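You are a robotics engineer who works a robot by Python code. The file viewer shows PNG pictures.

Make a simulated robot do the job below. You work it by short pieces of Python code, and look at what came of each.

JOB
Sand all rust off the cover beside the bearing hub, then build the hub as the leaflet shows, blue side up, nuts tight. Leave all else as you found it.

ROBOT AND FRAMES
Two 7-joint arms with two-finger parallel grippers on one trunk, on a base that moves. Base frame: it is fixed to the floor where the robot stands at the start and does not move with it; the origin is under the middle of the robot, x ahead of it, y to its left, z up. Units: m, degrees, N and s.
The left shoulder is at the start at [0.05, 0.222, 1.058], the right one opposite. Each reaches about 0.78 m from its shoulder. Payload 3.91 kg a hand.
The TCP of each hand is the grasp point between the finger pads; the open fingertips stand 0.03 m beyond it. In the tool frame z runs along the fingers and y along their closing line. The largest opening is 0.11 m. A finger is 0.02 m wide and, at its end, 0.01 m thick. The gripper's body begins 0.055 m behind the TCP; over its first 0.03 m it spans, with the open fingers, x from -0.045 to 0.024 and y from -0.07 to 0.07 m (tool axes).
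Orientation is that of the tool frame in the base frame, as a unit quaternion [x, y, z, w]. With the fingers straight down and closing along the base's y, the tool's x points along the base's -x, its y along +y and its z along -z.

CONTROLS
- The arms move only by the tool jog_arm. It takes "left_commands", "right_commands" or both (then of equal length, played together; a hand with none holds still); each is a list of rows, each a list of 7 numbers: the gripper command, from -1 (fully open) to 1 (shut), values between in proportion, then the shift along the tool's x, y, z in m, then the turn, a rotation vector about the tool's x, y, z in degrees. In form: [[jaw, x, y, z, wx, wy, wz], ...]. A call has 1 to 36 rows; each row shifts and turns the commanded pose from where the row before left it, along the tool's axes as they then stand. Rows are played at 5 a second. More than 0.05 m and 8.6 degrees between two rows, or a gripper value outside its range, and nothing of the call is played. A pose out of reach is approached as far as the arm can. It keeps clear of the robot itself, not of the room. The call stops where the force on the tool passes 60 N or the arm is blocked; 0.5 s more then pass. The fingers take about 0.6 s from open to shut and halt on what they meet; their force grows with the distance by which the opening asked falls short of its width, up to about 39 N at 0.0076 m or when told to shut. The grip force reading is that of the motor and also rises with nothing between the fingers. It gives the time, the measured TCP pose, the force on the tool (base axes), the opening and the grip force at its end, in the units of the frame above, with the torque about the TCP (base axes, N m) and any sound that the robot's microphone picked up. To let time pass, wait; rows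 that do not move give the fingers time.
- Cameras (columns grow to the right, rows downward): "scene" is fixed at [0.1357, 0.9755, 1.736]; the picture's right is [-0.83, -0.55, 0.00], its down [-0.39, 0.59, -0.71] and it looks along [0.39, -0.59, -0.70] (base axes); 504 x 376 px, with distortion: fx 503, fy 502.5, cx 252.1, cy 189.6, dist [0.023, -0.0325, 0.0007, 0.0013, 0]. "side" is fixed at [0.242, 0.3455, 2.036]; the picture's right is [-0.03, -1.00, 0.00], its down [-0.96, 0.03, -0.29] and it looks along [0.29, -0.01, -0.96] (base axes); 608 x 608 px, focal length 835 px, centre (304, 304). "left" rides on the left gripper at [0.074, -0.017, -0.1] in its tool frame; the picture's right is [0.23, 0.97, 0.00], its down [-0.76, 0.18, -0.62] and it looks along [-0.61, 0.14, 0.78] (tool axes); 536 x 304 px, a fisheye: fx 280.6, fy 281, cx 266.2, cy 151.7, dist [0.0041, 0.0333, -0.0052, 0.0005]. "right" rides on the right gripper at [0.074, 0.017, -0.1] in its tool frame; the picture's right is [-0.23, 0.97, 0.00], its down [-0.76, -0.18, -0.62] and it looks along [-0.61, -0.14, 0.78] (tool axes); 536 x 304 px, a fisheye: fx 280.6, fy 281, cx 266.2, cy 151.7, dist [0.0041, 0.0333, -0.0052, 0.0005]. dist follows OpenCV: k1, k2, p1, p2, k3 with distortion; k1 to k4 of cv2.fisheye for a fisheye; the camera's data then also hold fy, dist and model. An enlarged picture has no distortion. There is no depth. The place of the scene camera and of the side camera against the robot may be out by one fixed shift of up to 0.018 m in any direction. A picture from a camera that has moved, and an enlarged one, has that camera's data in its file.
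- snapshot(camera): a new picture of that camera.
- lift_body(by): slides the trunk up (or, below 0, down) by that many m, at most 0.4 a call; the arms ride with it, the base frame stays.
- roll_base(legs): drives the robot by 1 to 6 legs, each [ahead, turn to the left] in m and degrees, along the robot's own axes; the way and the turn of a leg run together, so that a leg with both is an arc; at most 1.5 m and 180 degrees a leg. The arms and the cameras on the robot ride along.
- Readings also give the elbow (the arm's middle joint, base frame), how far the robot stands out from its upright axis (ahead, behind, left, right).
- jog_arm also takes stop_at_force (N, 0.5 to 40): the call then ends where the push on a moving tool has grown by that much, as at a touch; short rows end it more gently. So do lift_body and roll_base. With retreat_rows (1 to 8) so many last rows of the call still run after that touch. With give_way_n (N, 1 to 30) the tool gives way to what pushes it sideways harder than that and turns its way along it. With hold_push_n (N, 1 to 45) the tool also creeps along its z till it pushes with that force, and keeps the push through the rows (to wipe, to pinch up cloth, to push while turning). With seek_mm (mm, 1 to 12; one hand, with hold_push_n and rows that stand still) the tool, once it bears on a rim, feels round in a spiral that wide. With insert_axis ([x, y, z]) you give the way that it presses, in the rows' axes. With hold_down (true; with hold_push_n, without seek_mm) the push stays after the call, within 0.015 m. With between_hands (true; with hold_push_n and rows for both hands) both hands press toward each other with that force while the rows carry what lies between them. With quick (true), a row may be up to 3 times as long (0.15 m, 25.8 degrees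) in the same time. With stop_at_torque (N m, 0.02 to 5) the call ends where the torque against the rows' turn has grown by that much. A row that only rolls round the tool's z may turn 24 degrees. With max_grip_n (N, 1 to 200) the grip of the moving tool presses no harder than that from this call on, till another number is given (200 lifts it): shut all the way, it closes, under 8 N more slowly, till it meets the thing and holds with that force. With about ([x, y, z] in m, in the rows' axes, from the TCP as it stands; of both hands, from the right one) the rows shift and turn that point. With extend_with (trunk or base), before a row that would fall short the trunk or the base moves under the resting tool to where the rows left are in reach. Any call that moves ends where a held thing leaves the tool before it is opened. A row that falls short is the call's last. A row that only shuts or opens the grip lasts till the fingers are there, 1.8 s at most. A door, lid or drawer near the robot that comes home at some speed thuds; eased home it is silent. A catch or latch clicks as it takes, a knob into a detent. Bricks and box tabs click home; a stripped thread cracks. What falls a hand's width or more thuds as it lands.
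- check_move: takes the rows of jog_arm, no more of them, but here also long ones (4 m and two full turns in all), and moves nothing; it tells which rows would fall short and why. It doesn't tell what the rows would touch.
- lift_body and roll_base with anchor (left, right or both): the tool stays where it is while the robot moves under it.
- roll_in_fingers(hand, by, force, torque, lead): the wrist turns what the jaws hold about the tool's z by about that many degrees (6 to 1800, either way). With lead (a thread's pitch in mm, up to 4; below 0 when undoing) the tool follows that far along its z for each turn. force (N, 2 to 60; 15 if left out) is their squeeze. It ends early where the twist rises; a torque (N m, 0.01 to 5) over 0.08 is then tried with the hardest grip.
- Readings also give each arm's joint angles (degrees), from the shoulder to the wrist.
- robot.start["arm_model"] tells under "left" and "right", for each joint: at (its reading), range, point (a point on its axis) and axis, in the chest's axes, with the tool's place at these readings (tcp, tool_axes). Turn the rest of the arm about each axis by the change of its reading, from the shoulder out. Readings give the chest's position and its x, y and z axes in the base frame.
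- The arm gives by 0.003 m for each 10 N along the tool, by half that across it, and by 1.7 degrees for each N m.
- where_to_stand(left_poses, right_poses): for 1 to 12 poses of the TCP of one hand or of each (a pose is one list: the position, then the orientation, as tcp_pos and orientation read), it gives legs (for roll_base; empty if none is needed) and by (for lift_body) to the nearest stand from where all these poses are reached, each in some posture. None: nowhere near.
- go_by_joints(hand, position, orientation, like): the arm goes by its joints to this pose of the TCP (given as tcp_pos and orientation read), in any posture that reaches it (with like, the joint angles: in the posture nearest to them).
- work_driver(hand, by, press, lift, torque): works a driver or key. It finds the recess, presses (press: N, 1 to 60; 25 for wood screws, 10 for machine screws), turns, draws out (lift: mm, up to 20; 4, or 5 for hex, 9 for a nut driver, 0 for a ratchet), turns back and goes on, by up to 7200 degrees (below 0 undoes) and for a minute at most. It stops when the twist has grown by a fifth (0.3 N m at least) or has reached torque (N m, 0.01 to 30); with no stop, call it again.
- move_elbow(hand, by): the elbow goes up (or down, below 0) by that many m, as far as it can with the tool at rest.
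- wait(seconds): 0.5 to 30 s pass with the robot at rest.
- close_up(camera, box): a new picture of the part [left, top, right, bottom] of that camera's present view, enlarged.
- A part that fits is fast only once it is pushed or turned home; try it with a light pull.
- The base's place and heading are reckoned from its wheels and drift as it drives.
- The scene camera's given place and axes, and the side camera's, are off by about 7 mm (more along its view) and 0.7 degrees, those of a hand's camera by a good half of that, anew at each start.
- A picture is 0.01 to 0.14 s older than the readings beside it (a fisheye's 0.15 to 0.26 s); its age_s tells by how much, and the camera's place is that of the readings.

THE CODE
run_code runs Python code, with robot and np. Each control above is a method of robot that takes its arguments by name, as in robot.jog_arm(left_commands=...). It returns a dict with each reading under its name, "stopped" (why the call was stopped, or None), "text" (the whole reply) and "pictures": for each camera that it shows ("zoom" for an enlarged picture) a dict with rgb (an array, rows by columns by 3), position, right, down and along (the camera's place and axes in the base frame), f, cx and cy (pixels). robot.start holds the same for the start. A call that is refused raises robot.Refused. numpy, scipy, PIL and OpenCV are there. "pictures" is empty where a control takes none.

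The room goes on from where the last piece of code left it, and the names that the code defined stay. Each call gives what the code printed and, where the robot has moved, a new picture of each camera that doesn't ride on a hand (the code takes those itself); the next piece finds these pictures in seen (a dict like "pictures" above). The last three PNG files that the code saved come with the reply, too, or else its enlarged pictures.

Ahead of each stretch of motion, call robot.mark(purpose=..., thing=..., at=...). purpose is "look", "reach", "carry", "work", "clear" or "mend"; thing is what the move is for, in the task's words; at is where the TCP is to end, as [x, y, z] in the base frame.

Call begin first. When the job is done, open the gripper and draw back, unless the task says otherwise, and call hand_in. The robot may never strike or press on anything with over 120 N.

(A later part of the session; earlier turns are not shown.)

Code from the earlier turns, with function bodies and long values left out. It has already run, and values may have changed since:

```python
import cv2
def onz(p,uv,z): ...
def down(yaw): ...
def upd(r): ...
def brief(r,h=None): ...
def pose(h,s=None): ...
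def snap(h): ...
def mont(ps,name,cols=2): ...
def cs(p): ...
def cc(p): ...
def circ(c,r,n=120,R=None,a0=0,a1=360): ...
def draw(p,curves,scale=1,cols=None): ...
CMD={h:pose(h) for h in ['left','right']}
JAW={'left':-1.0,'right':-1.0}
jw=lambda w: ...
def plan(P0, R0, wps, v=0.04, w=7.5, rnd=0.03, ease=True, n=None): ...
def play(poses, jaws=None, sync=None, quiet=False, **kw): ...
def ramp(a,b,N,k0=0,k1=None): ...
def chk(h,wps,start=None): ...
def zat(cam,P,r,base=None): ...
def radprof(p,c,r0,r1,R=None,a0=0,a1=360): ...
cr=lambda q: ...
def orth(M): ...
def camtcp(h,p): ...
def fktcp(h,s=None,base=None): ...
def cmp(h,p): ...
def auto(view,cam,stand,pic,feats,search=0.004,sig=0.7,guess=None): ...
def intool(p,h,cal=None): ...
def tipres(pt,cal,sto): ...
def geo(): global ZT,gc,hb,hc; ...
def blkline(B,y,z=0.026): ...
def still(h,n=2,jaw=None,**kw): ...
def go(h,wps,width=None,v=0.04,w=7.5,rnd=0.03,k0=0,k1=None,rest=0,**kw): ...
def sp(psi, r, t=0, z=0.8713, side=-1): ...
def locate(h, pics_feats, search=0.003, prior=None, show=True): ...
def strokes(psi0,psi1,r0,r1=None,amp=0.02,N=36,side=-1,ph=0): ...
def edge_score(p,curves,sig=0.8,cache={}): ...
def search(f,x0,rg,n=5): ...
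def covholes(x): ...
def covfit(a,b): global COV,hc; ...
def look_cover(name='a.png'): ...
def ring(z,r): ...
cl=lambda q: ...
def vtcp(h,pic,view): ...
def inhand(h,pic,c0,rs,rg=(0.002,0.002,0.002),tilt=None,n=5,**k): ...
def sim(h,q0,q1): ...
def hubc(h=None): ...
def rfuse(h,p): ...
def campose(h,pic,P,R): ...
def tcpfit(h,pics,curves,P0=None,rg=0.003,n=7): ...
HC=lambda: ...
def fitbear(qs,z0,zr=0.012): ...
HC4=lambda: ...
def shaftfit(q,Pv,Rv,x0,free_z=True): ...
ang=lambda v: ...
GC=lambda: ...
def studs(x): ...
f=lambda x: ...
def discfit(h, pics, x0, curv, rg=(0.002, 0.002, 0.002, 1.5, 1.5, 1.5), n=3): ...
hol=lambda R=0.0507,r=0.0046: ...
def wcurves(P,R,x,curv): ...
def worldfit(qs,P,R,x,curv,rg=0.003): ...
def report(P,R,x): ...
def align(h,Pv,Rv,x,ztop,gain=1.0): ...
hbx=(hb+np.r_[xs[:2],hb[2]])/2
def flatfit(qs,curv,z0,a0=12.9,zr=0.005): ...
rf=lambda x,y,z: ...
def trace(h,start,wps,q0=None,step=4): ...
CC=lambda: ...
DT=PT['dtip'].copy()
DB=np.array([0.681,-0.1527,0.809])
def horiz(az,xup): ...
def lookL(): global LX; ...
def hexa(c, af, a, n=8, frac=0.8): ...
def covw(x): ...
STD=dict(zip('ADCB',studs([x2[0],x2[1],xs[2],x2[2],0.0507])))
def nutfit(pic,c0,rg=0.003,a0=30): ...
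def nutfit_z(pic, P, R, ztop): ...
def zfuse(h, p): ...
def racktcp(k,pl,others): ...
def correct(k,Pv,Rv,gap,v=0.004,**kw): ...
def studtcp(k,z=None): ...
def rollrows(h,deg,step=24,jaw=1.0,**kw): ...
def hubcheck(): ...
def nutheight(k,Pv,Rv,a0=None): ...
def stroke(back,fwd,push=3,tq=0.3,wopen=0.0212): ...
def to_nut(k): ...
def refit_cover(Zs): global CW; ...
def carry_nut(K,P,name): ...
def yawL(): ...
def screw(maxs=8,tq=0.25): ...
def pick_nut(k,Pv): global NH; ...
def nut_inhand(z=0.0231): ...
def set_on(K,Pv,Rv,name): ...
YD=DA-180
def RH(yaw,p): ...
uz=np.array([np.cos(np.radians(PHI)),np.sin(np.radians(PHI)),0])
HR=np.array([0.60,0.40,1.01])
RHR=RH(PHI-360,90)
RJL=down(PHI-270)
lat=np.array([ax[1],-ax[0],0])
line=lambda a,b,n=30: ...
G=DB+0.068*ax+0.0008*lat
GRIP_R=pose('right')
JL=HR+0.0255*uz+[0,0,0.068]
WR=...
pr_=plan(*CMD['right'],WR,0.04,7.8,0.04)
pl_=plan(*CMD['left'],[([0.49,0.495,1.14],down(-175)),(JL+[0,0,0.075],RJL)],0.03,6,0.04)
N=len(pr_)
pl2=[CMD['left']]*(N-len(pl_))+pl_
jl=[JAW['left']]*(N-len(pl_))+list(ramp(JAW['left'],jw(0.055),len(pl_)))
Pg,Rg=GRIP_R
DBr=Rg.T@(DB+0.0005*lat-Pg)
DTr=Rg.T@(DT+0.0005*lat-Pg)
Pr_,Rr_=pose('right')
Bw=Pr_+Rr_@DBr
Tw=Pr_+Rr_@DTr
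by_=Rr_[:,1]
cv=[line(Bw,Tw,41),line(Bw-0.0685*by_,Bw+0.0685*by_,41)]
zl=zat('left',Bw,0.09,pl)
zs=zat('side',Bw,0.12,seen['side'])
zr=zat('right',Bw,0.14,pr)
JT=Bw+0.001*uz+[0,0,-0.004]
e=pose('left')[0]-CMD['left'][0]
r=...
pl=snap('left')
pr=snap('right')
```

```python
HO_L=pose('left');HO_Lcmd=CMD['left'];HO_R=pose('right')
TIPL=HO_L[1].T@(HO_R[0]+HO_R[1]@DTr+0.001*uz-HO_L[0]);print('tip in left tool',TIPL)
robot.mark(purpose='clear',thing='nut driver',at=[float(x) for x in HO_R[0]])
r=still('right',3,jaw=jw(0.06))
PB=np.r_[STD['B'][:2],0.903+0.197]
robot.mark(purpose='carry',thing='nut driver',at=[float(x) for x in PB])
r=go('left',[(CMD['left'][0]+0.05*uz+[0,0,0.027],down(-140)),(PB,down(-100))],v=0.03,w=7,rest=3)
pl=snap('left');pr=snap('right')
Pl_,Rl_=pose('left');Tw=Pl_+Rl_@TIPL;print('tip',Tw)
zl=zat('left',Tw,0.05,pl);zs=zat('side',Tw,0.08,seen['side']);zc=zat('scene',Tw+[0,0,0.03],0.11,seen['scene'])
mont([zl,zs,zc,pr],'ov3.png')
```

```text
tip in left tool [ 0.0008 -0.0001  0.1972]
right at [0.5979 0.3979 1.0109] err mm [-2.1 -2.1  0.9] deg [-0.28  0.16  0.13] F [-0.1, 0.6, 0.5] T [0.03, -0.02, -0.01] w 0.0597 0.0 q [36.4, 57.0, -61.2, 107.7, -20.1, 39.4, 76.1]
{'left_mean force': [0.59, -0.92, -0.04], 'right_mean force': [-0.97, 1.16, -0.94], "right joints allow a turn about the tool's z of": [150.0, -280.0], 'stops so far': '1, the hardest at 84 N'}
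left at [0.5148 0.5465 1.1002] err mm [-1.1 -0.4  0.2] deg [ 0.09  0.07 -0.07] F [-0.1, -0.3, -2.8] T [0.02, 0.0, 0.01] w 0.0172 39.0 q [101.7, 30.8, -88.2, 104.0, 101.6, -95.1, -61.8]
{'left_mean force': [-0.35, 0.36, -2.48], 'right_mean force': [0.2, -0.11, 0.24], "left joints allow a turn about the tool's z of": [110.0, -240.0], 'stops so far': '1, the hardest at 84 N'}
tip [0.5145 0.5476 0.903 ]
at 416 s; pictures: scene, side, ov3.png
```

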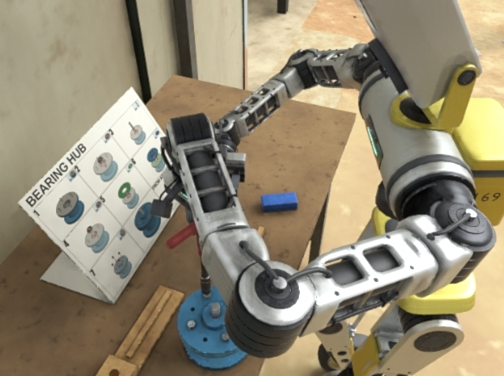

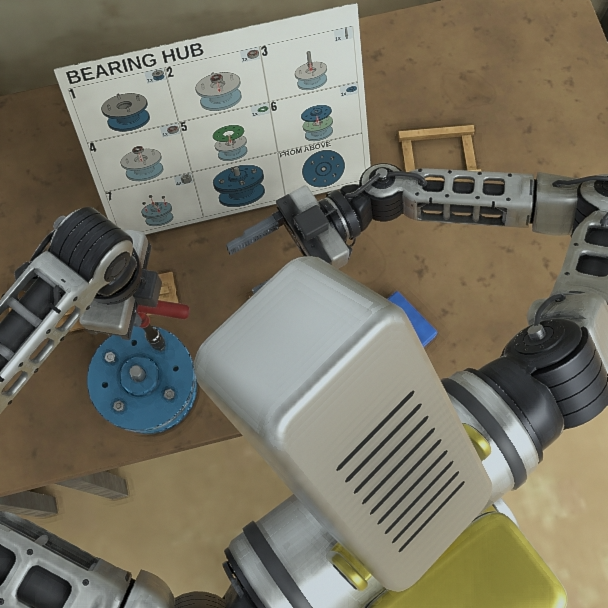

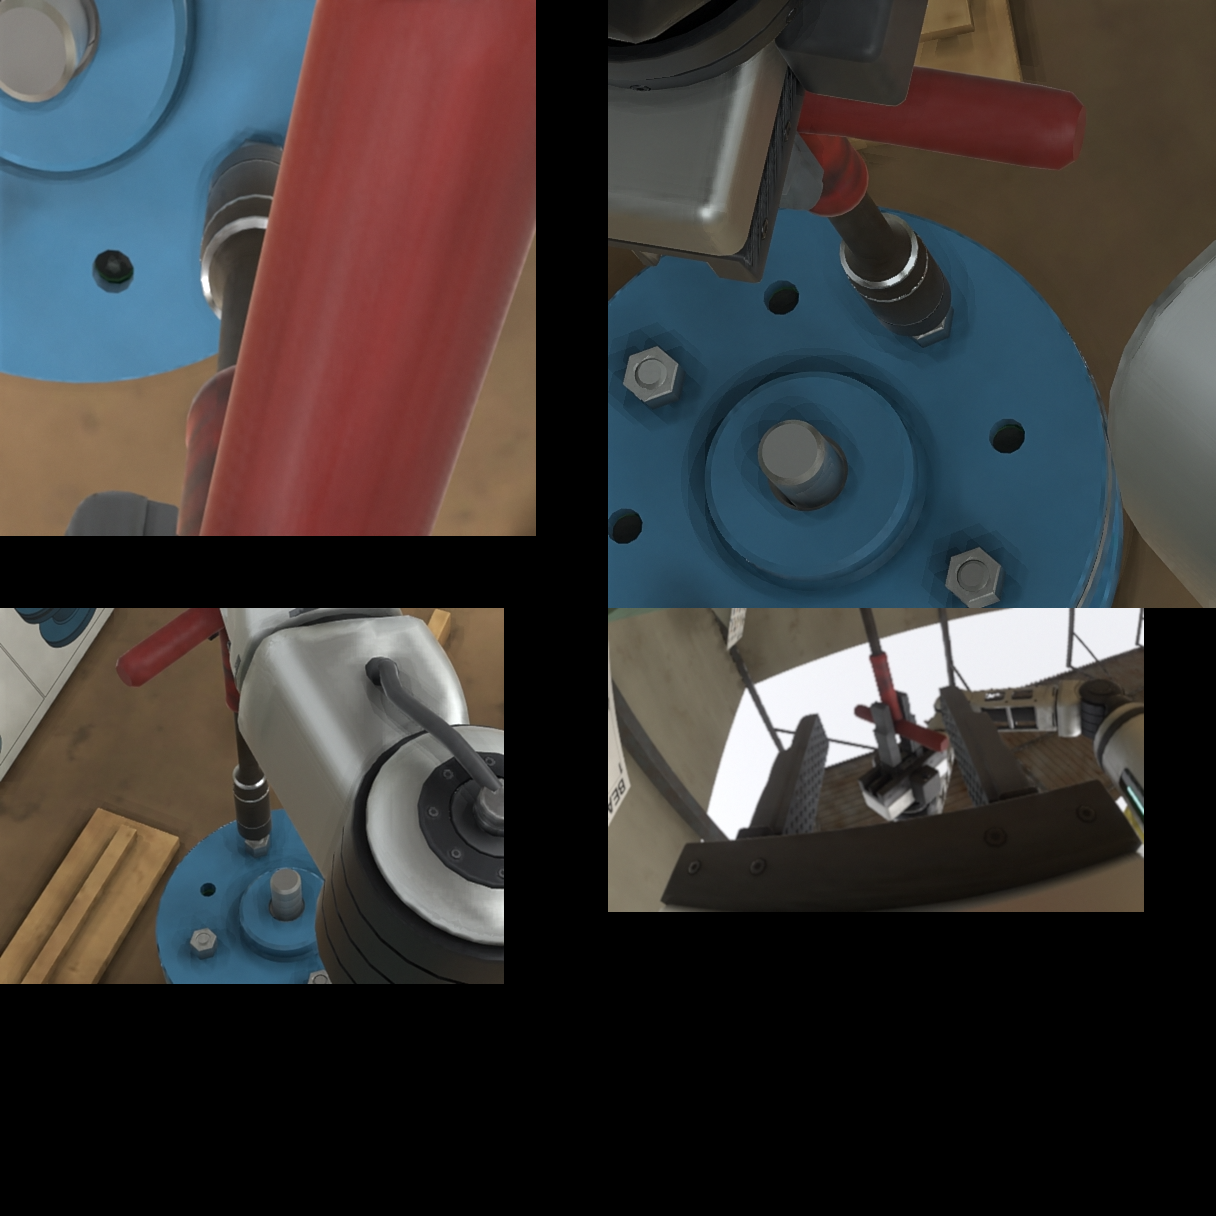

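```python
Q=Tw+[0,0,0.005]
zl=zat('left',Q,0.03,pl);zs=zat('side',Q,0.036,seen['side']);zc=zat('scene',Q,0.04,seen['scene'])
def sock(T,a=np.array([0,0,1.]),r=0.0108):
    return [circ(T,r),circ(T+0.036*a,r)]
cv=sock(Tw)+[circ(np.r_[STD['B'][:2],0.8887],0.007),circ(np.r_[STD['B'][:2],0.8787],0.007)]
def big(p,s=608): return cv2.resize(np.asarray(p['rgb'] if isinstance(p,dict) else p,np.uint8),(s,s),interpolation=cv2.INTER_CUBIC)
mont([big(zl),big(zs),big(zc),big(draw(cl(zl),cv)),big(draw(cs(zs),cv)),big(draw(cc(zc),cv))],'ov4.png',3)
print([z['rgb'].shape for z in (zl,zs,zc)])
```

```text
[(536, 536, 3), (608, 608, 3), (376, 504, 3)]
at 416 s; pictures: ov4.png
```

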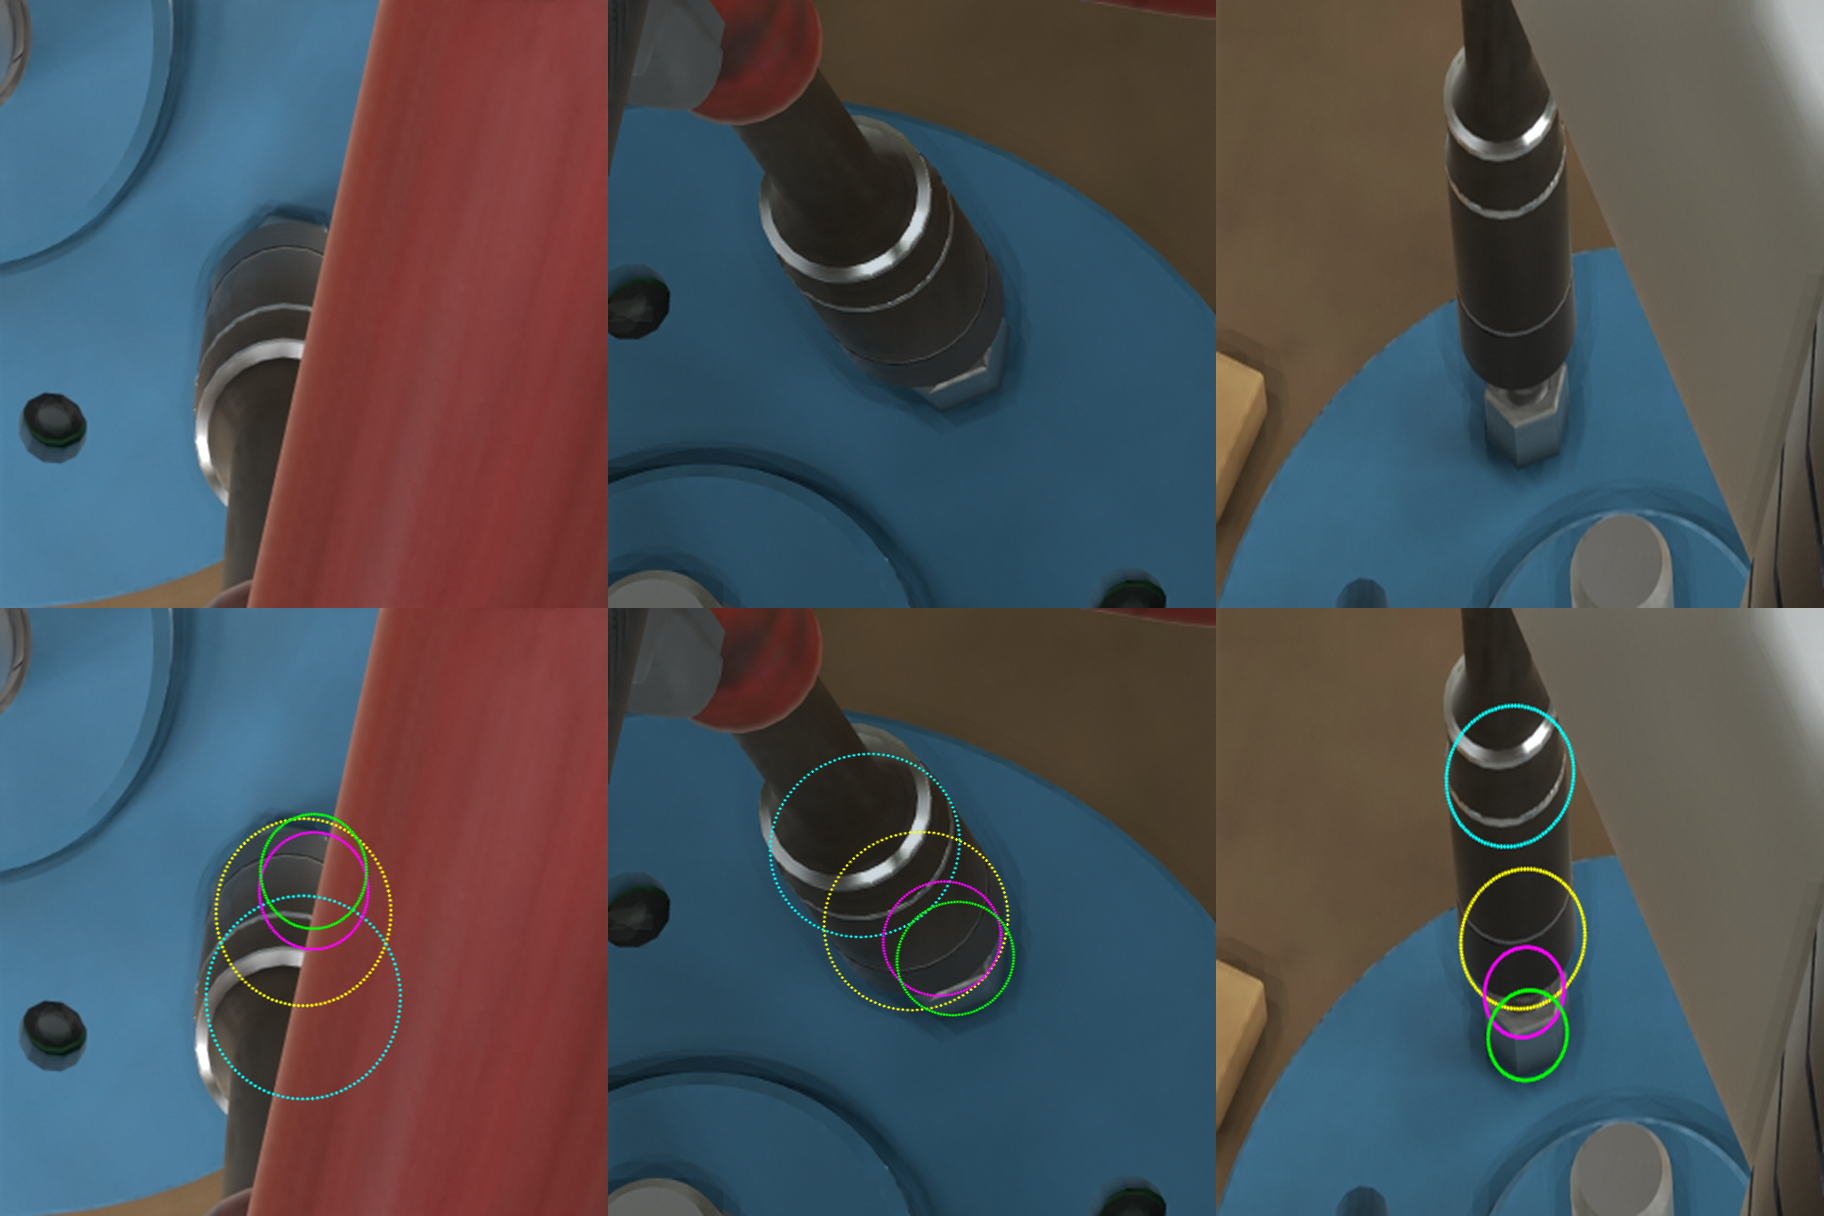

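```python
from scipy.optimize import least_squares
def un(pts,z,off):
    H,W=z['rgb'].shape[:2];a=np.array(pts,float);a[:,0]-=off
    return (a+0.5)*[W/608,H/608]-0.5
obs=[(cs(zs),0,un([(846,350),(870,361),(900,365),(930,357),(960,335),(980,305),(987,280)],zs,608)),
(cs(zs),1,un([(800,293),(830,306),(865,310),(900,298),(930,270),(948,235),(950,205)],zs,608)),
(cc(zc),0,un([(1458,298),(1470,318),(1490,331),(1512,335),(1535,328),(1555,310),(1568,285)],zc,1216)),
(cc(zc),1,un([(1450,178),(1465,202),(1485,213),(1503,215),(1530,207),(1550,187),(1563,158)],zc,1216)),
(cl(zl),0,un([(213,283),(232,262),(260,249),(290,247),(320,254)],zl,0)),
(cl(zl),1,un([(200,380),(210,350),(232,325),(262,311),(295,308)],zl,0))]
def res(x,use):
    o=[]
    for i in use:
        p,k,pts=obs[i]
        for uv in pts:
            o.append((np.linalg.norm(onz(p,uv,x[2+k])[:2]-x[:2])-x[4])*1000)
    return np.array(o)
for use in [range(6),range(4),[0,1,4,5],[2,3,4,5]]:
    s=least_squares(res,[Tw[0],Tw[1],0.912,0.937,0.01],args=(use,),x_scale=1e-3);print(np.round(s.x,4),np.round(np.std(s.fun),2),'off to stud',np.round((s.x[:2]-STD['B'][:2])*1000,1))
# bottom edge from scene
x=s.x
for uv in un([(1464,350),(1480,378),(1512,390),(1545,378),(1565,350)],zc,1216):
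    print([ (z,round(np.linalg.norm(onz(cc(zc),uv,z)[:2]-x[:2])*1000,1)) for z in (0.900,0.902,0.904)])
print('nut corners side',[np.round(onz(cs(zs),uv,z)-np.r_[STD['B'][:2],0],4) for uv,z in zip(un([(945,409),(997,387),(930,392),(985,368)],zs,608),[0.8787,0.8787,0.8887,0.8887])])
print('nut corners scene',[np.round(onz(cc(zc),uv,z)-np.r_[STD['B'][:2],0],4) for uv,z in zip(un([(1487,400),(1516,427),(1556,411),(1566,369)],zc,1216),[0.8887]*4)])
```

```text
[0.5148 0.5479 0.9184 0.9445 0.0107] 0.61 off to stud [-1.1  1. ]
[0.5154 0.5476 0.9166 0.9428 0.0104] 0.15 off to stud [-0.4  0.8]
[0.5146 0.5476 0.9246 0.9509 0.0119] 0.56 off to stud [-1.3  0.7]
[0.5136 0.549  0.9192 0.9453 0.0099] 0.57 off to stud [-2.3  2.1]
[(0.9, np.float64(10.3)), (0.902, np.float64(10.1)), (0.904, np.float64(10.1))]
[(0.9, np.float64(8.1)), (0.902, np.float64(8.6)), (0.904, np.float64(9.3))]
[(0.9, np.float64(5.7)), (0.902, np.float64(7.0)), (0.904, np.float64(8.2))]
[(0.9, np.float64(5.5)), (0.902, np.float64(6.6)), (0.904, np.float64(7.8))]
[(0.9, np.float64(7.3)), (0.902, np.float64(7.5)), (0.904, np.float64(8.0))]
nut corners side [array([-0.0073,  0.0009,  0.8787]), array([-0.0046, -0.0052,  0.8787]), array([-0.0076,  0.0011,  0.8887]), array([-0.0047, -0.0053,  0.8887])]
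nut corners scene [array([0.0038, 0.0056, 0.8887]), array([-0.003 ,  0.0061,  0.8887]), array([-0.0073,  0.0002,  0.8887]), array([-0.0048, -0.006 ,  0.8887])]
at 416 s; pictures: none, as the robot has not moved
```

```python
TIPL=Rl_.T@(np.array([0.5152,0.5477,0.9052])-Pl_);print(TIPL)
tgt=CMD['left'][0]+[0.0005,-0.0011,-0.009]
robot.mark(purpose='work',thing='nut (tighten with the nut driver)',at=[float(tgt[0]),float(tgt[1]),1.076])
r=go('left',[(tgt,CMD['left'][1])],v=0.01,rest=1)
Pl_,Rl_=pose('left');print('tip',Pl_+Rl_@TIPL)
r=upd(robot.work_driver(hand='left',by=60,press=10,lift=9,torque=1.5));print(r['text'])
CMD['left']=pose('left')
```

```text
[0.001  0.0005 0.195 ]
left at [0.5148 0.5455 1.0913] err mm [-1.6 -0.3  0.3] deg [ 0.    0.   -0.07] F [0.0, -0.7, -2.0] T [-0.04, 0.0, -0.02] w 0.0172 39.1 q [100.7, 30.8, -88.7, 104.5, 100.6, -94.3, -61.5]
{"left joints allow a turn about the tool's z of": [110.0, -260.0], 'stops so far': '1, the hardest at 84 N'}
tip [0.5155 0.5464 0.8963]
time: 472.6
left_tcp_pos: [0.5086, 0.5572, 1.088]
left_orientation: [0.609, 0.793, 0.013, 0.01]
left_contact_force: [-0.6, -0.1, -2.0]
left_ft_torque: [0.04, -0.01, -0.04]
left_gripper_width: 0.0172
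left_grasp_force: 38.8
left_joint angles: [94.9, 33.3, -81.5, 106.8, 95.7, -98.3, -36.6]
left_elbow: [0.2691, 0.7173, 1.2277]
right_tcp_pos: [0.5981, 0.398, 1.0109]
right_orientation: [-0.612, 0.357, 0.613, 0.35]
right_contact_force: [0.8, -0.4, -0.3]
right_ft_torque: [0.01, 0.04, 0.01]
right_gripper_width: 0.0597
right_grasp_force: 0.2
right_joint angles: [36.4, 57.0, -61.2, 107.6, -20.1, 39.5, 76.1]
right_elbow: [0.633, -0.0447, 1.0686]
trunk travel left (down, up): [-0.445, 0.037]
robot x, y, heading: [0.2337, 0.2352, 35.6]
stands out: [0.469, 0.293, 0.43, 0.533]
chest position: [0.2328, 0.2366, 1.2034]
chest axes: [[0.813, 0.5822, -0.0002], [-0.5822, 0.813, 0.0], [0.0002, 0.0001, 1.0]]
stops so far: 1, the hardest at 84 N
turned: 59.0
stopped: the bit has left its recess
at 473 s; pictures: scene, side
```

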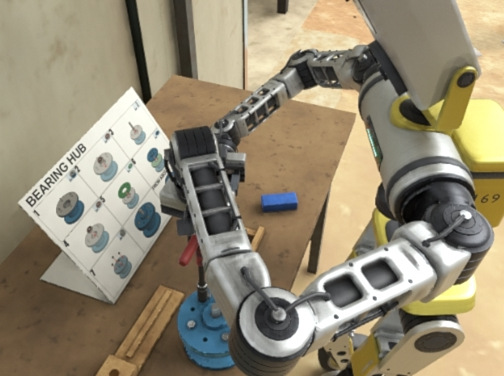

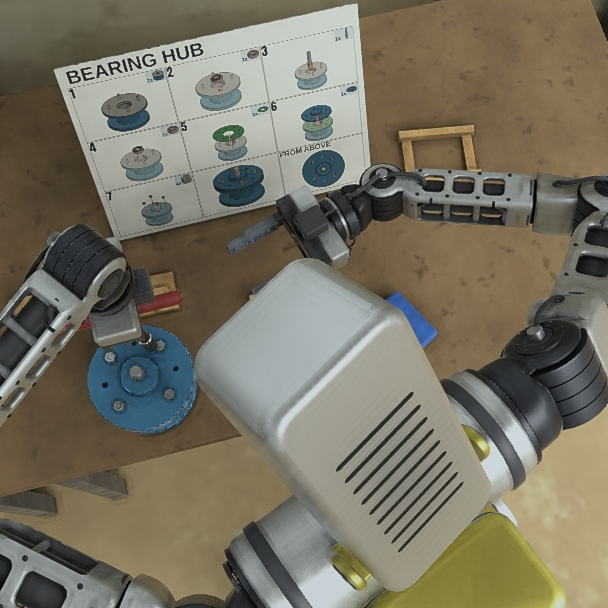

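```python
pl=snap('left');pr=snap('right')
Pl_,Rl_=pose('left');Tw=Pl_+Rl_@TIPL;print('tip',Tw,'z axis',Rl_[:,2],'yaw',np.degrees(np.arctan2(-Rl_[1,0],-Rl_[0,0])))
Q=np.r_[STD['B'][:2],0.905]
zl=zat('left',Q,0.04,pl);zs=zat('side',Q,0.04,seen['side']);zc=zat('scene',Q,0.045,seen['scene'])
cv=[circ(Tw,0.0102),circ(Tw-0.0375*Rl_[:,2],0.0102)]+[circ(np.r_[STD['B'][:2],0.8887],0.007),circ(np.r_[STD['B'][:2],0.8787],0.007)]
mont([big(zl),big(zs),big(zc),big(draw(cl(zl),cv)),big(draw(cs(zs),cv)),big(draw(cc(zc),cv))],'ov5.png',3)
zh=zat('side',np.r_[hbx[:2],0.88],0.095,seen['side'])
mont([draw(cs(zh),[circ(np.r_[STD[k][:2],0.8887],0.0075) for k in 'ABCD']),pl,pr],'ov6.png',3)
```

```text
tip [0.515  0.5599 0.8931] z axis [ 0.0317  0.0084 -0.9995] yaw -75.04636820129438
at 473 s; pictures: ov5.png, ov6.png
```

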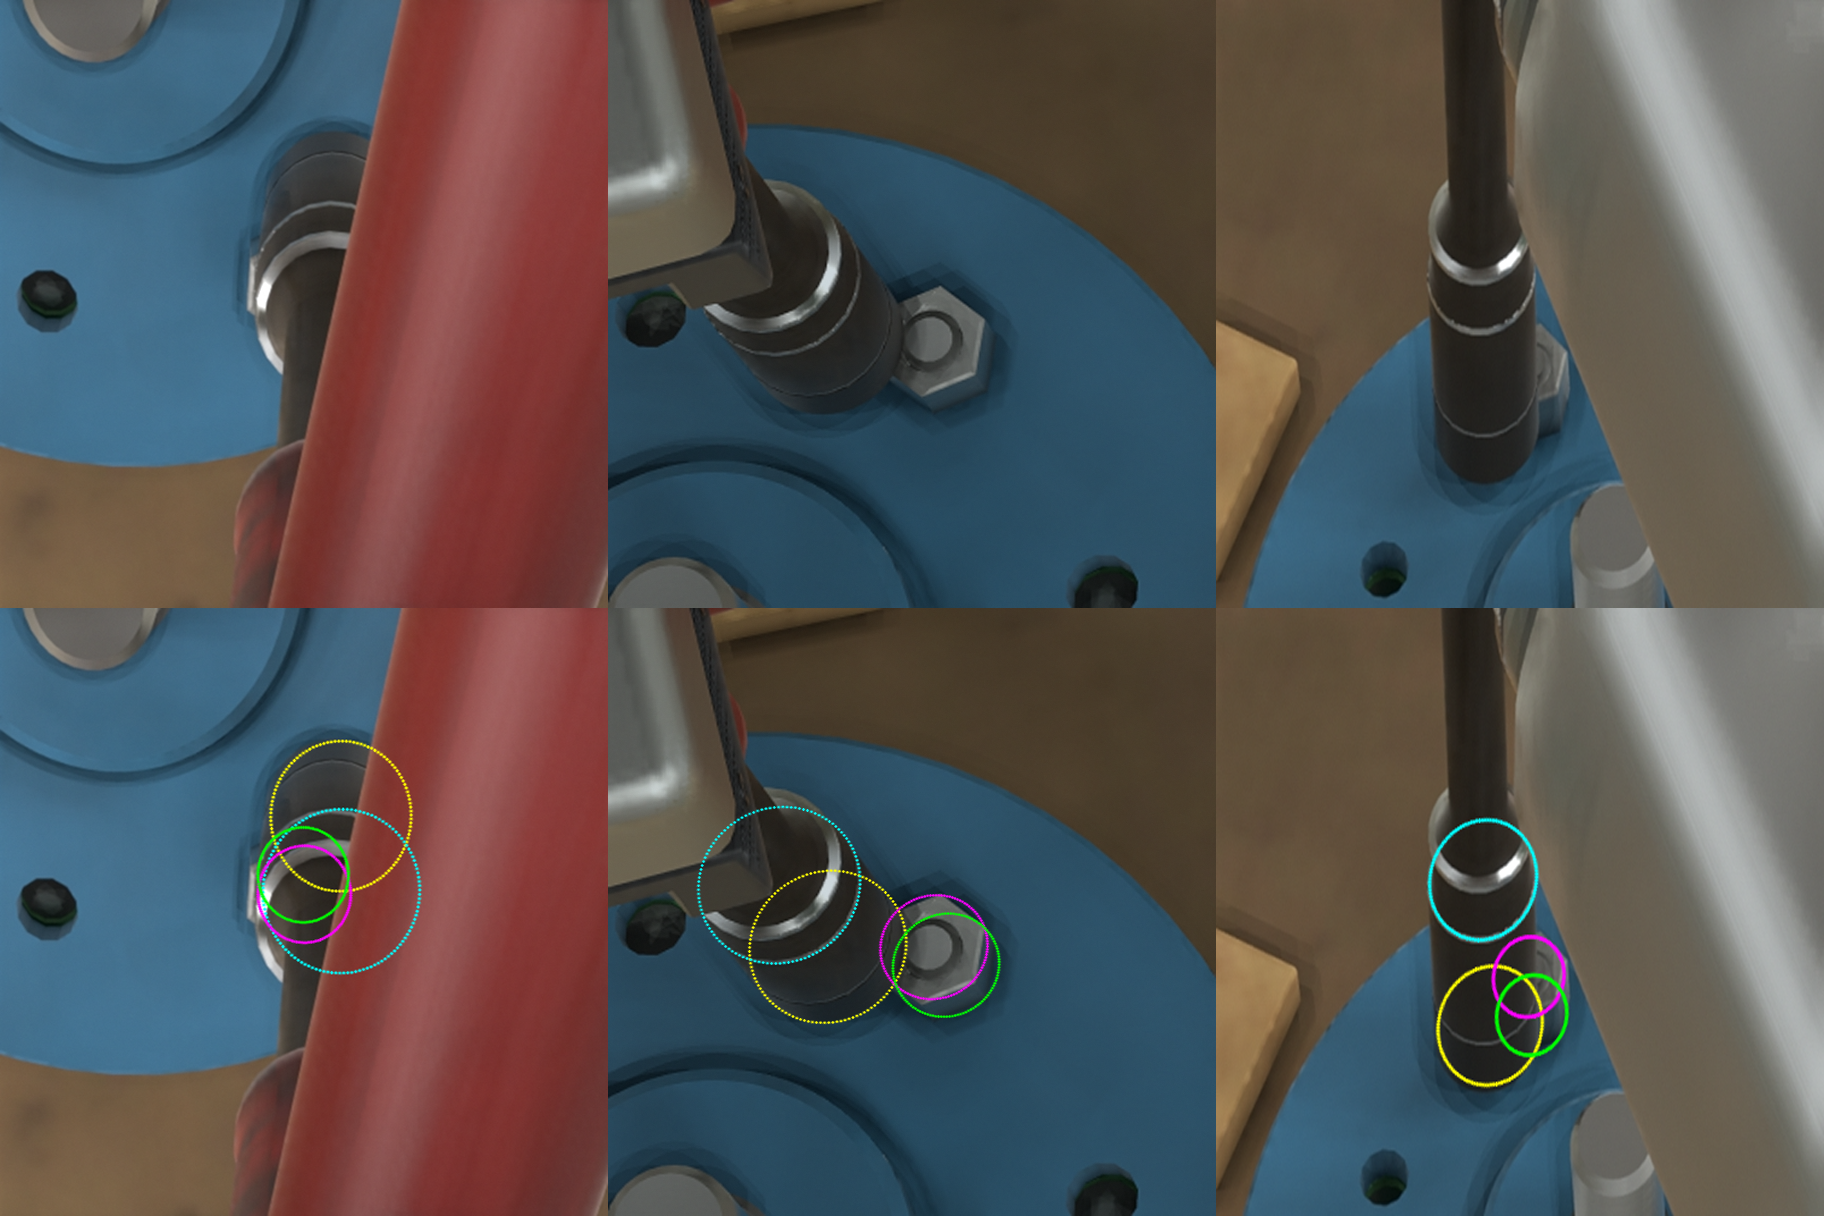

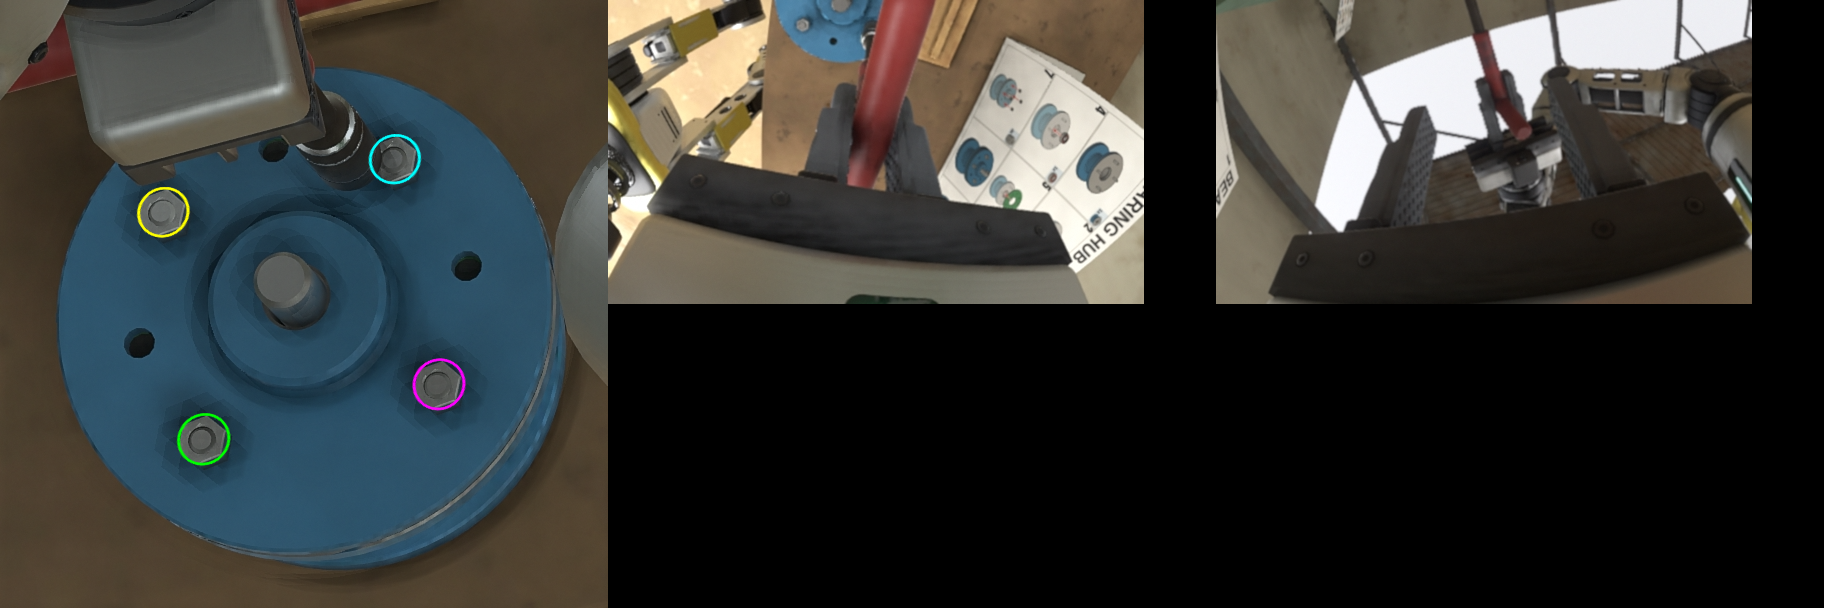

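```python
zz=[zat('side',np.r_[STD[k][:2],0.888],0.02,seen['side']) for k in 'ABCD']
mont(zz,'nuts.png',2)
```

```text
at 473 s; pictures: nuts.png
```

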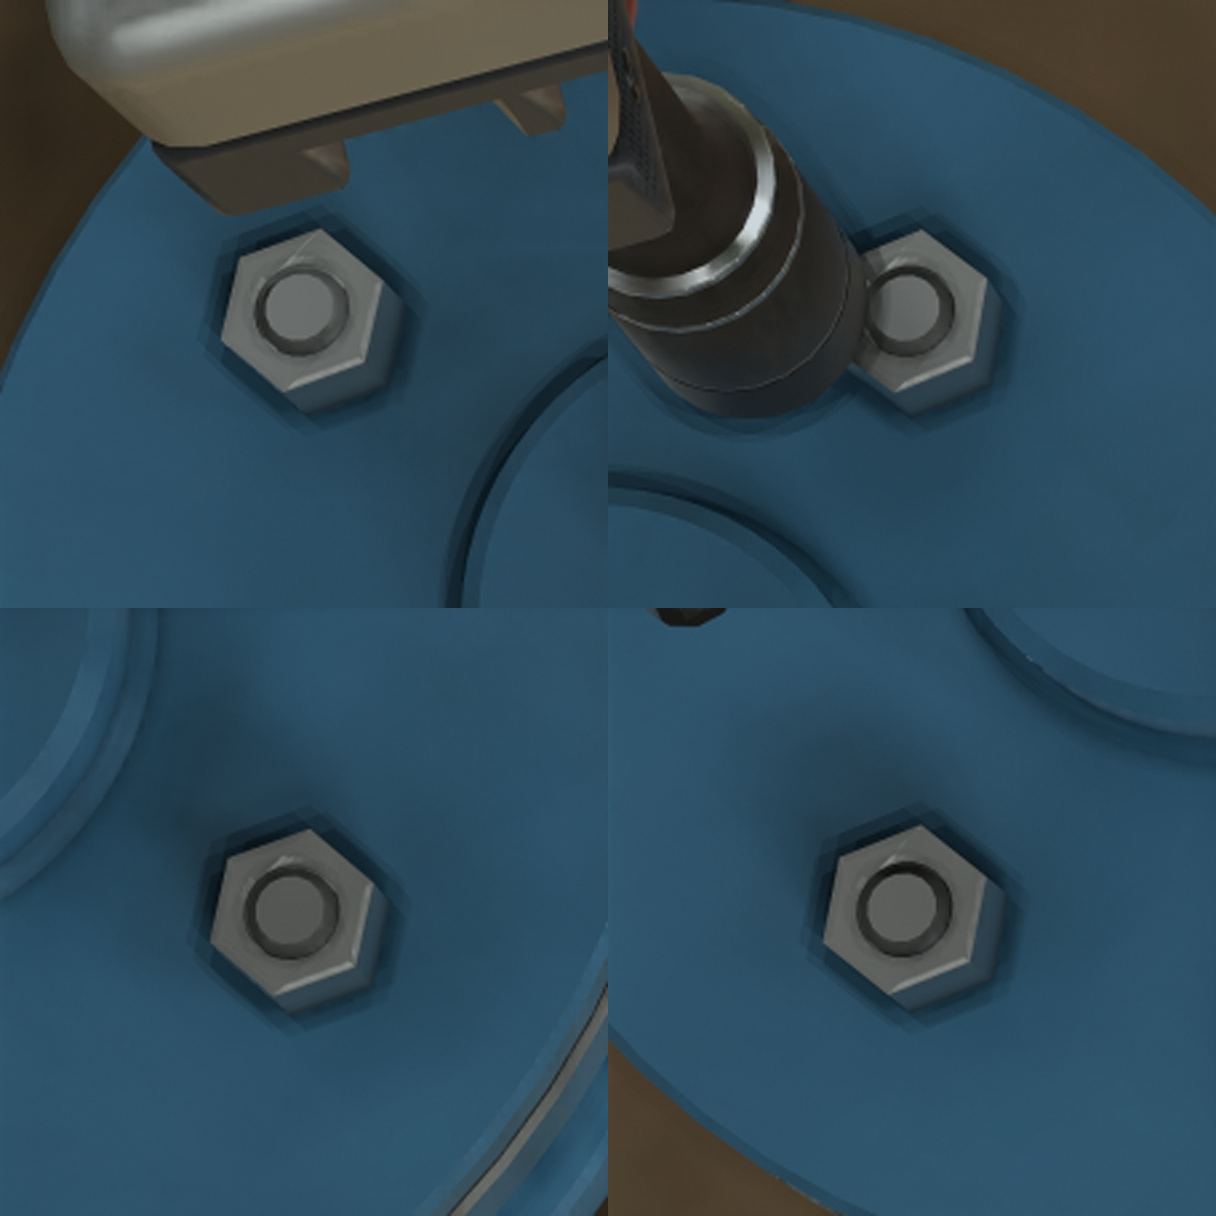

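```python
def nutfit(z,k,a0=None):
    p=cs(z);best=None
    for a in ([0,15,30,45] if a0 is None else [a0]):
        x,s=search(lambda x:edge_score(p,hexa([x[0],x[1],0.8885],0.013,x[2]),2.0),[STD[k][0],STD[k][1],a],[0.001,0.001,7],3)
        if best is None or s>best[1]: best=(x,s)
    return best
cor={'A':[(319,228),(384,281),(366,363),(287,391),(221,339),(237,256)],'B':[(921,230),(988,277),(976,360),(897,393)],'C':[(309,829),(374,881),(357,966),(275,995),(210,942),(227,857)],'D':[(921,825),(987,876),(969,961),(888,994),(823,941),(839,856)]}
NUT={}
for i,k in enumerate('ABCD'):
    pts=np.array([onz(cs(zz[i]),(u-608*(i%2),v-608*(i//2)),0.8885)[:2] for u,v in cor[k]])
    f=lambda x:np.concatenate([x[:2]+x[3]*np.array([np.cos(np.radians(x[2]-60*j)),np.sin(np.radians(x[2]-60*j))])-pts[j] for j in range(len(pts))])*1000
    s=least_squares(f,[*STD[k][:2],-10,0.0075],x_scale=[1e-3,1e-3,5,1e-3]);NUT[k]=s.x
    print(k,np.round(s.x,4),np.round((s.x[:2]-STD[k][:2])*1000,1),np.round(np.std(s.fun),2))
def dpose(tip,yaw):
    R=down(yaw);return np.array(tip)-R@TIPL,R
def tipnow():
    P,R=pose('left');return P+R@TIPL,np.degrees(np.arctan2(-R[1,0],-R[0,0])),np.round(np.degrees(R[:2,2]),2)
EL=np.array([-0.001,-0.0004,0])
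robot.mark(purpose='mend',thing='nut (set the nut driver back over it)',at=[float(x) for x in dpose(np.r_[NUT['B'][:2],0.8945],-66)[0]])
r=go('left',[dpose(np.r_[Tw[:2],0.897],-72),dpose(np.r_[NUT['B'][:2],0.8955]-EL,-66)],v=0.006,w=3,rnd=0.003,rest=3)
print(tipnow())
def look(k,name,rad=0.035):
    pl=snap('left');Tw,_,_=tipnow();Q=np.r_[NUT[k][:2],0.9];Rl_=pose('left')[1]
    ps=robot.snapshot(camera='side')['pictures']['side'];pc=robot.snapshot(camera='scene')['pictures']['scene']
    zl=zat('left',Q,rad,pl);zs=zat('side',Q,rad,ps);zc=zat('scene',Q,rad+0.005,pc)
    cv=[circ(Tw,0.0102),circ(Tw-0.0375*Rl_[:,2],0.0102)]+[circ(np.r_[NUT[k][:2],0.8887],0.0075),circ(np.r_[NUT[k][:2],0.8787],0.0075)]
    mont([big(zl),big(zs),big(zc),big(draw(cl(zl),cv)),big(draw(cs(zs),cv)),big(draw(cc(zc),cv))],name,3)
    return zl,zs,zc
Z=look('B','lk1.png')
```

```text
A [ 0.4996  0.6171 -9.0816  0.0076] [-0.3  0.3] 0.13
B [ 0.5155  0.5471 -6.0292  0.0075] [-0.4  0.2] 0.03
C [ 0.4456  0.5313 -9.6471  0.0075] [-0.4  0.4] 0.06
D [ 0.4297  0.6012 -8.2226  0.0075] [-0.3  0.4] 0.04
left at [0.5148 0.5454 1.0925] err mm [-1.7 -1.   2. ] deg [ 0.19 -0.12 -0.01] F [0.3, -0.1, -2.9] T [0.0, 0.01, 0.0] w 0.0172 39.1 q [95.4, 30.2, -81.7, 104.3, 97.1, -99.4, -26.6]
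{'left_mean force': [0.26, -0.05, -2.2], 'right_mean force': [0.47, 0.41, 0.2], "left joints allow a turn about the tool's z of": [140.0, -200.0], 'stops so far': '1, the hardest at 84 N'}
(array([0.5153, 0.5472, 0.8975]), np.float64(-66.01391431530857), array([0.12, 0.19]))
at 474 s; pictures: scene, side, lk1.png
```

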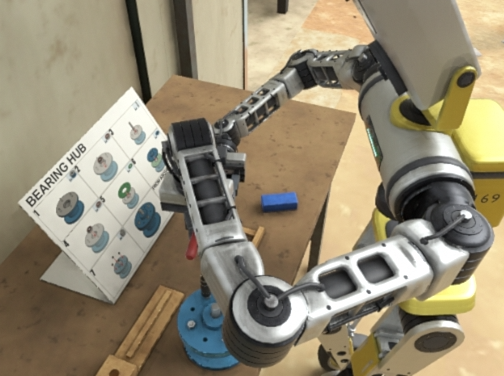

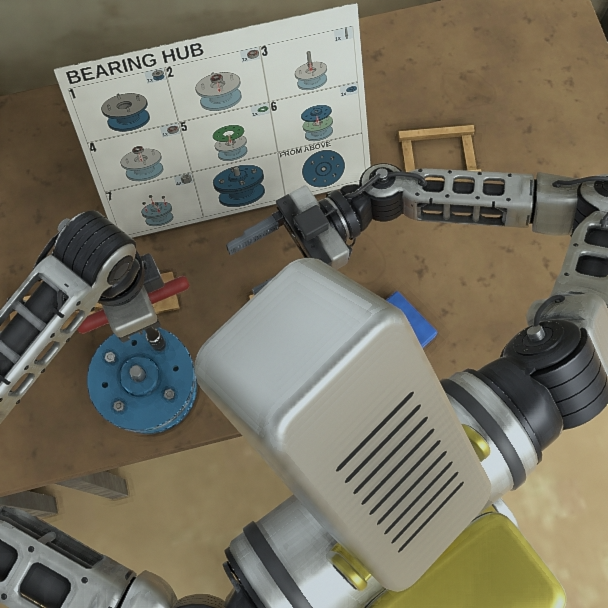

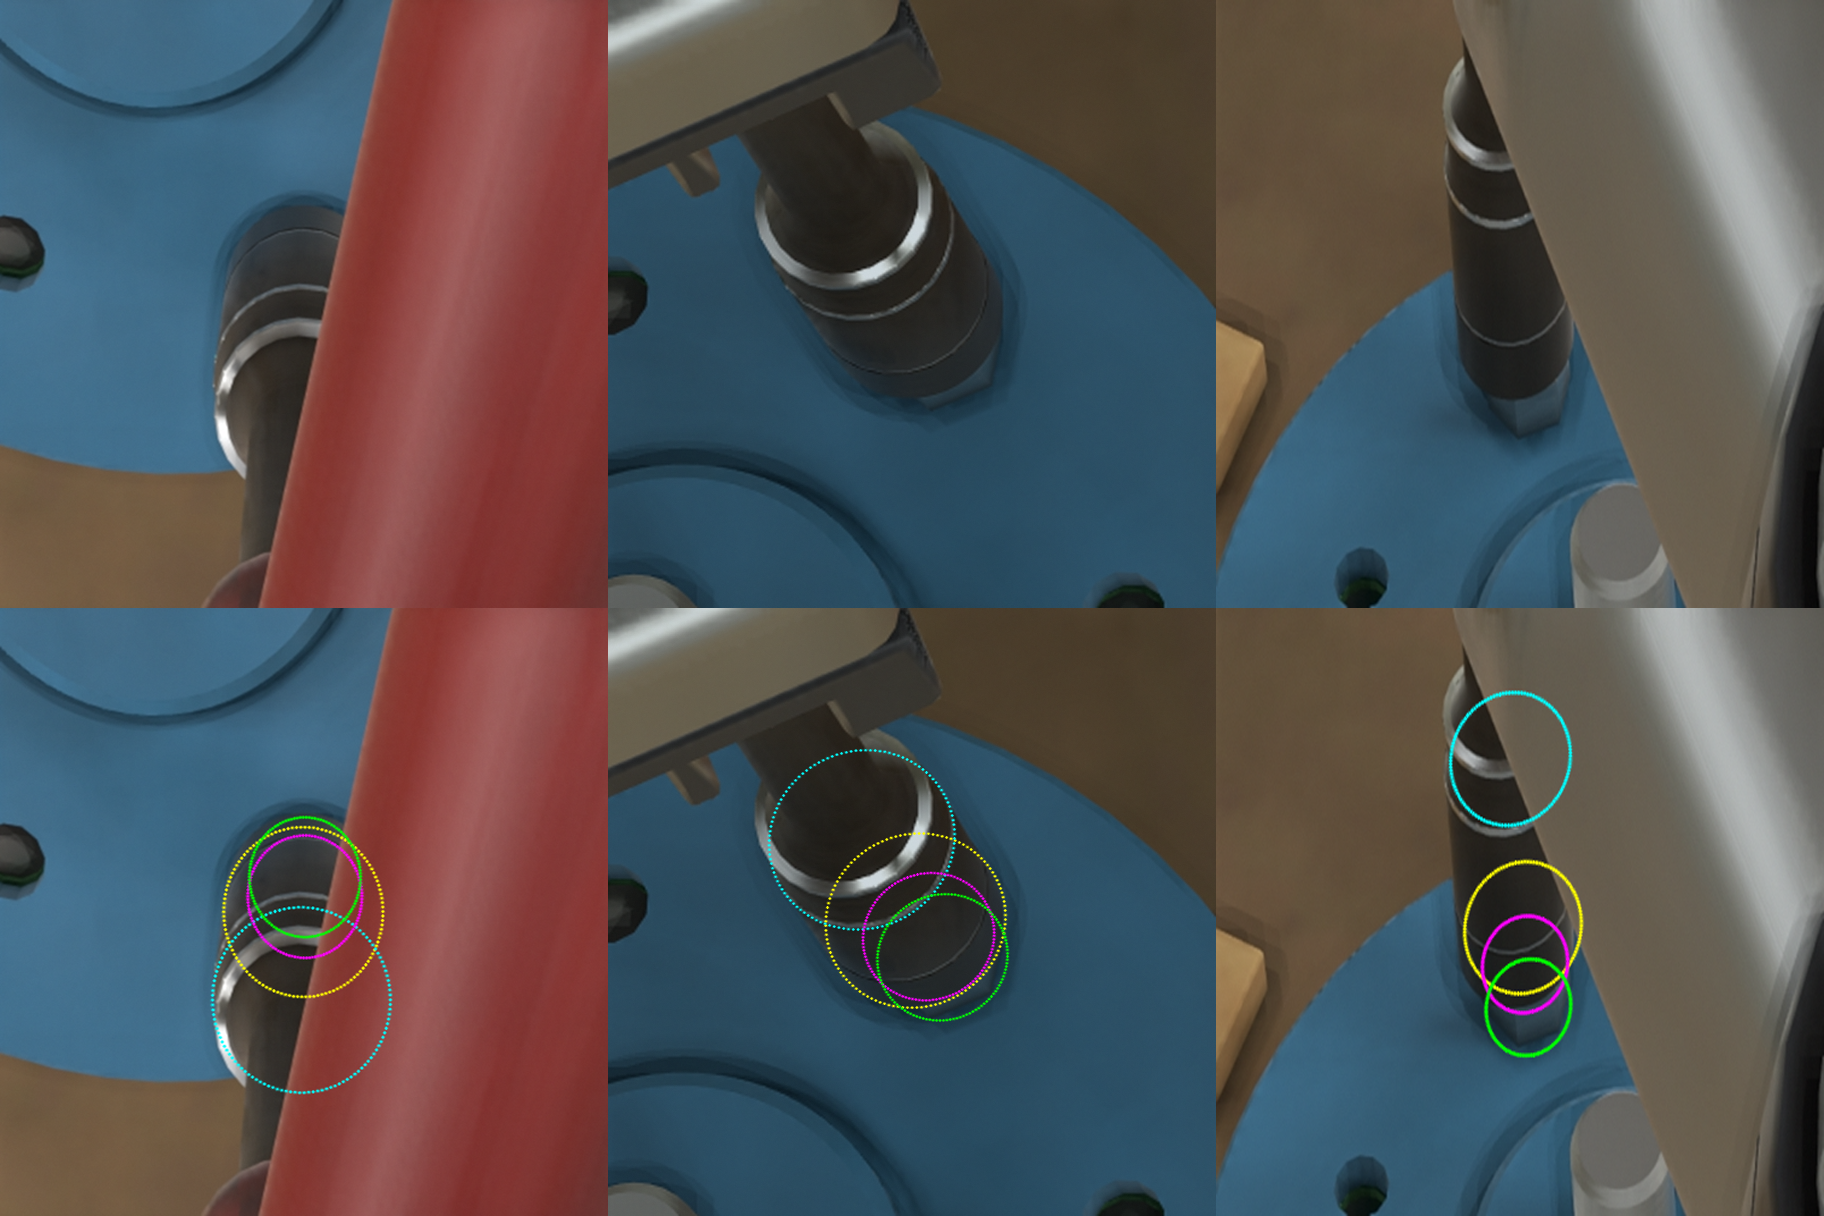

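```python
robot.mark(purpose='work',thing='nut (seat the nut driver)',at=[0.515,0.545,1.076])
P0,R0=CMD['left']
r=go('left',[(P0+[0,-0.0008,-0.004],R0),(P0+[0,-0.0008,-0.018],R0)],v=0.003,rnd=0.001,stop_at_force=5)
print(tipnow());print(r['text'])
```

```text
left at [0.5163 0.5437 1.0868] err mm [-0.2 -1.9 14.3] deg [ 0.19 -0.12 -0.01] F [-1.1, -0.7, -2.5] T [-0.04, 0.0, 0.0] w 0.0172 38.7 q [95.0, 30.1, -81.8, 104.3, 96.7, -99.2, -26.5]
{"left joints allow a turn about the tool's z of": [140.0, -200.0], 'stops so far': '1, the hardest at 84 N', 'stopped in row 4 (left hand)': "the force on the tool changed by as much as was asked; the commanded pose now lies on the row's line, as far along as the tool got"}
STOPPED stopped in row 4 (left hand): the force on the tool changed by as much as was asked; the commanded pose now lies on the row's line, as far along as the tool got
(array([0.5168, 0.5455, 0.8918]), np.float64(-66.01391431530857), array([0.12, 0.19]))
time: 475.5
left_tcp_pos: [0.5163, 0.5437, 1.0868]
left_orientation: [0.545, 0.839, 0.002, 0.0]
left_contact_force: [-1.1, -0.7, -2.5]
left_ft_torque: [-0.04, 0.0, 0.0]
left_gripper_width: 0.0172
left_grasp_force: 38.7
left_joint angles: [95.0, 30.1, -81.8, 104.3, 96.7, -99.2, -26.5]
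left_elbow: [0.2852, 0.7088, 1.2322]
right_tcp_pos: [0.5979, 0.3979, 1.0106]
right_orientation: [-0.612, 0.356, 0.613, 0.351]
right_contact_force: [-0.2, -0.3, 0.2]
right_ft_torque: [-0.01, 0.0, 0.01]
right_gripper_width: 0.0597
right_grasp_force: 0.1
right_joint angles: [36.4, 57.0, -61.2, 107.6, -20.1, 39.5, 76.0]
right_elbow: [0.6345, -0.0426, 1.0667]
left joints allow a turn about the tool's z of: [140.0, -200.0]
trunk travel left (down, up): [-0.446, 0.037]
robot x, y, heading: [0.2337, 0.2352, 35.6]
stands out: [0.468, 0.293, 0.414, 0.533]
chest position: [0.2327, 0.2365, 1.2034]
chest axes: [[0.813, 0.5822, 0.0], [-0.5822, 0.813, 0.0], [0.0, 0.0, 1.0]]
stops so far: 1, the hardest at 84 N
stopped in row 4 (left hand): the force on the tool changed by as much as was asked; the commanded pose now lies on the row's line, as far along as the tool got
at 476 s; pictures: scene, side
```

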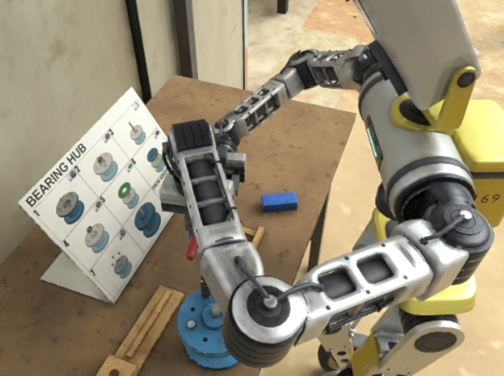

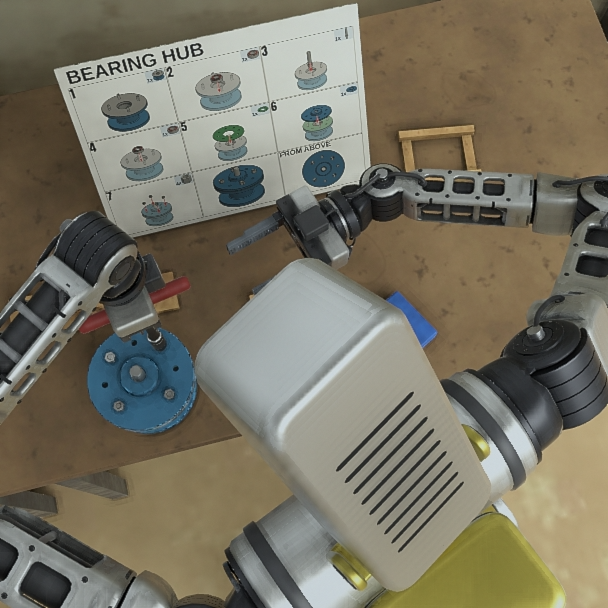

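```python
Z=look('B','lk2.png',0.025)
```

```text
at 476 s; pictures: lk2.png
```

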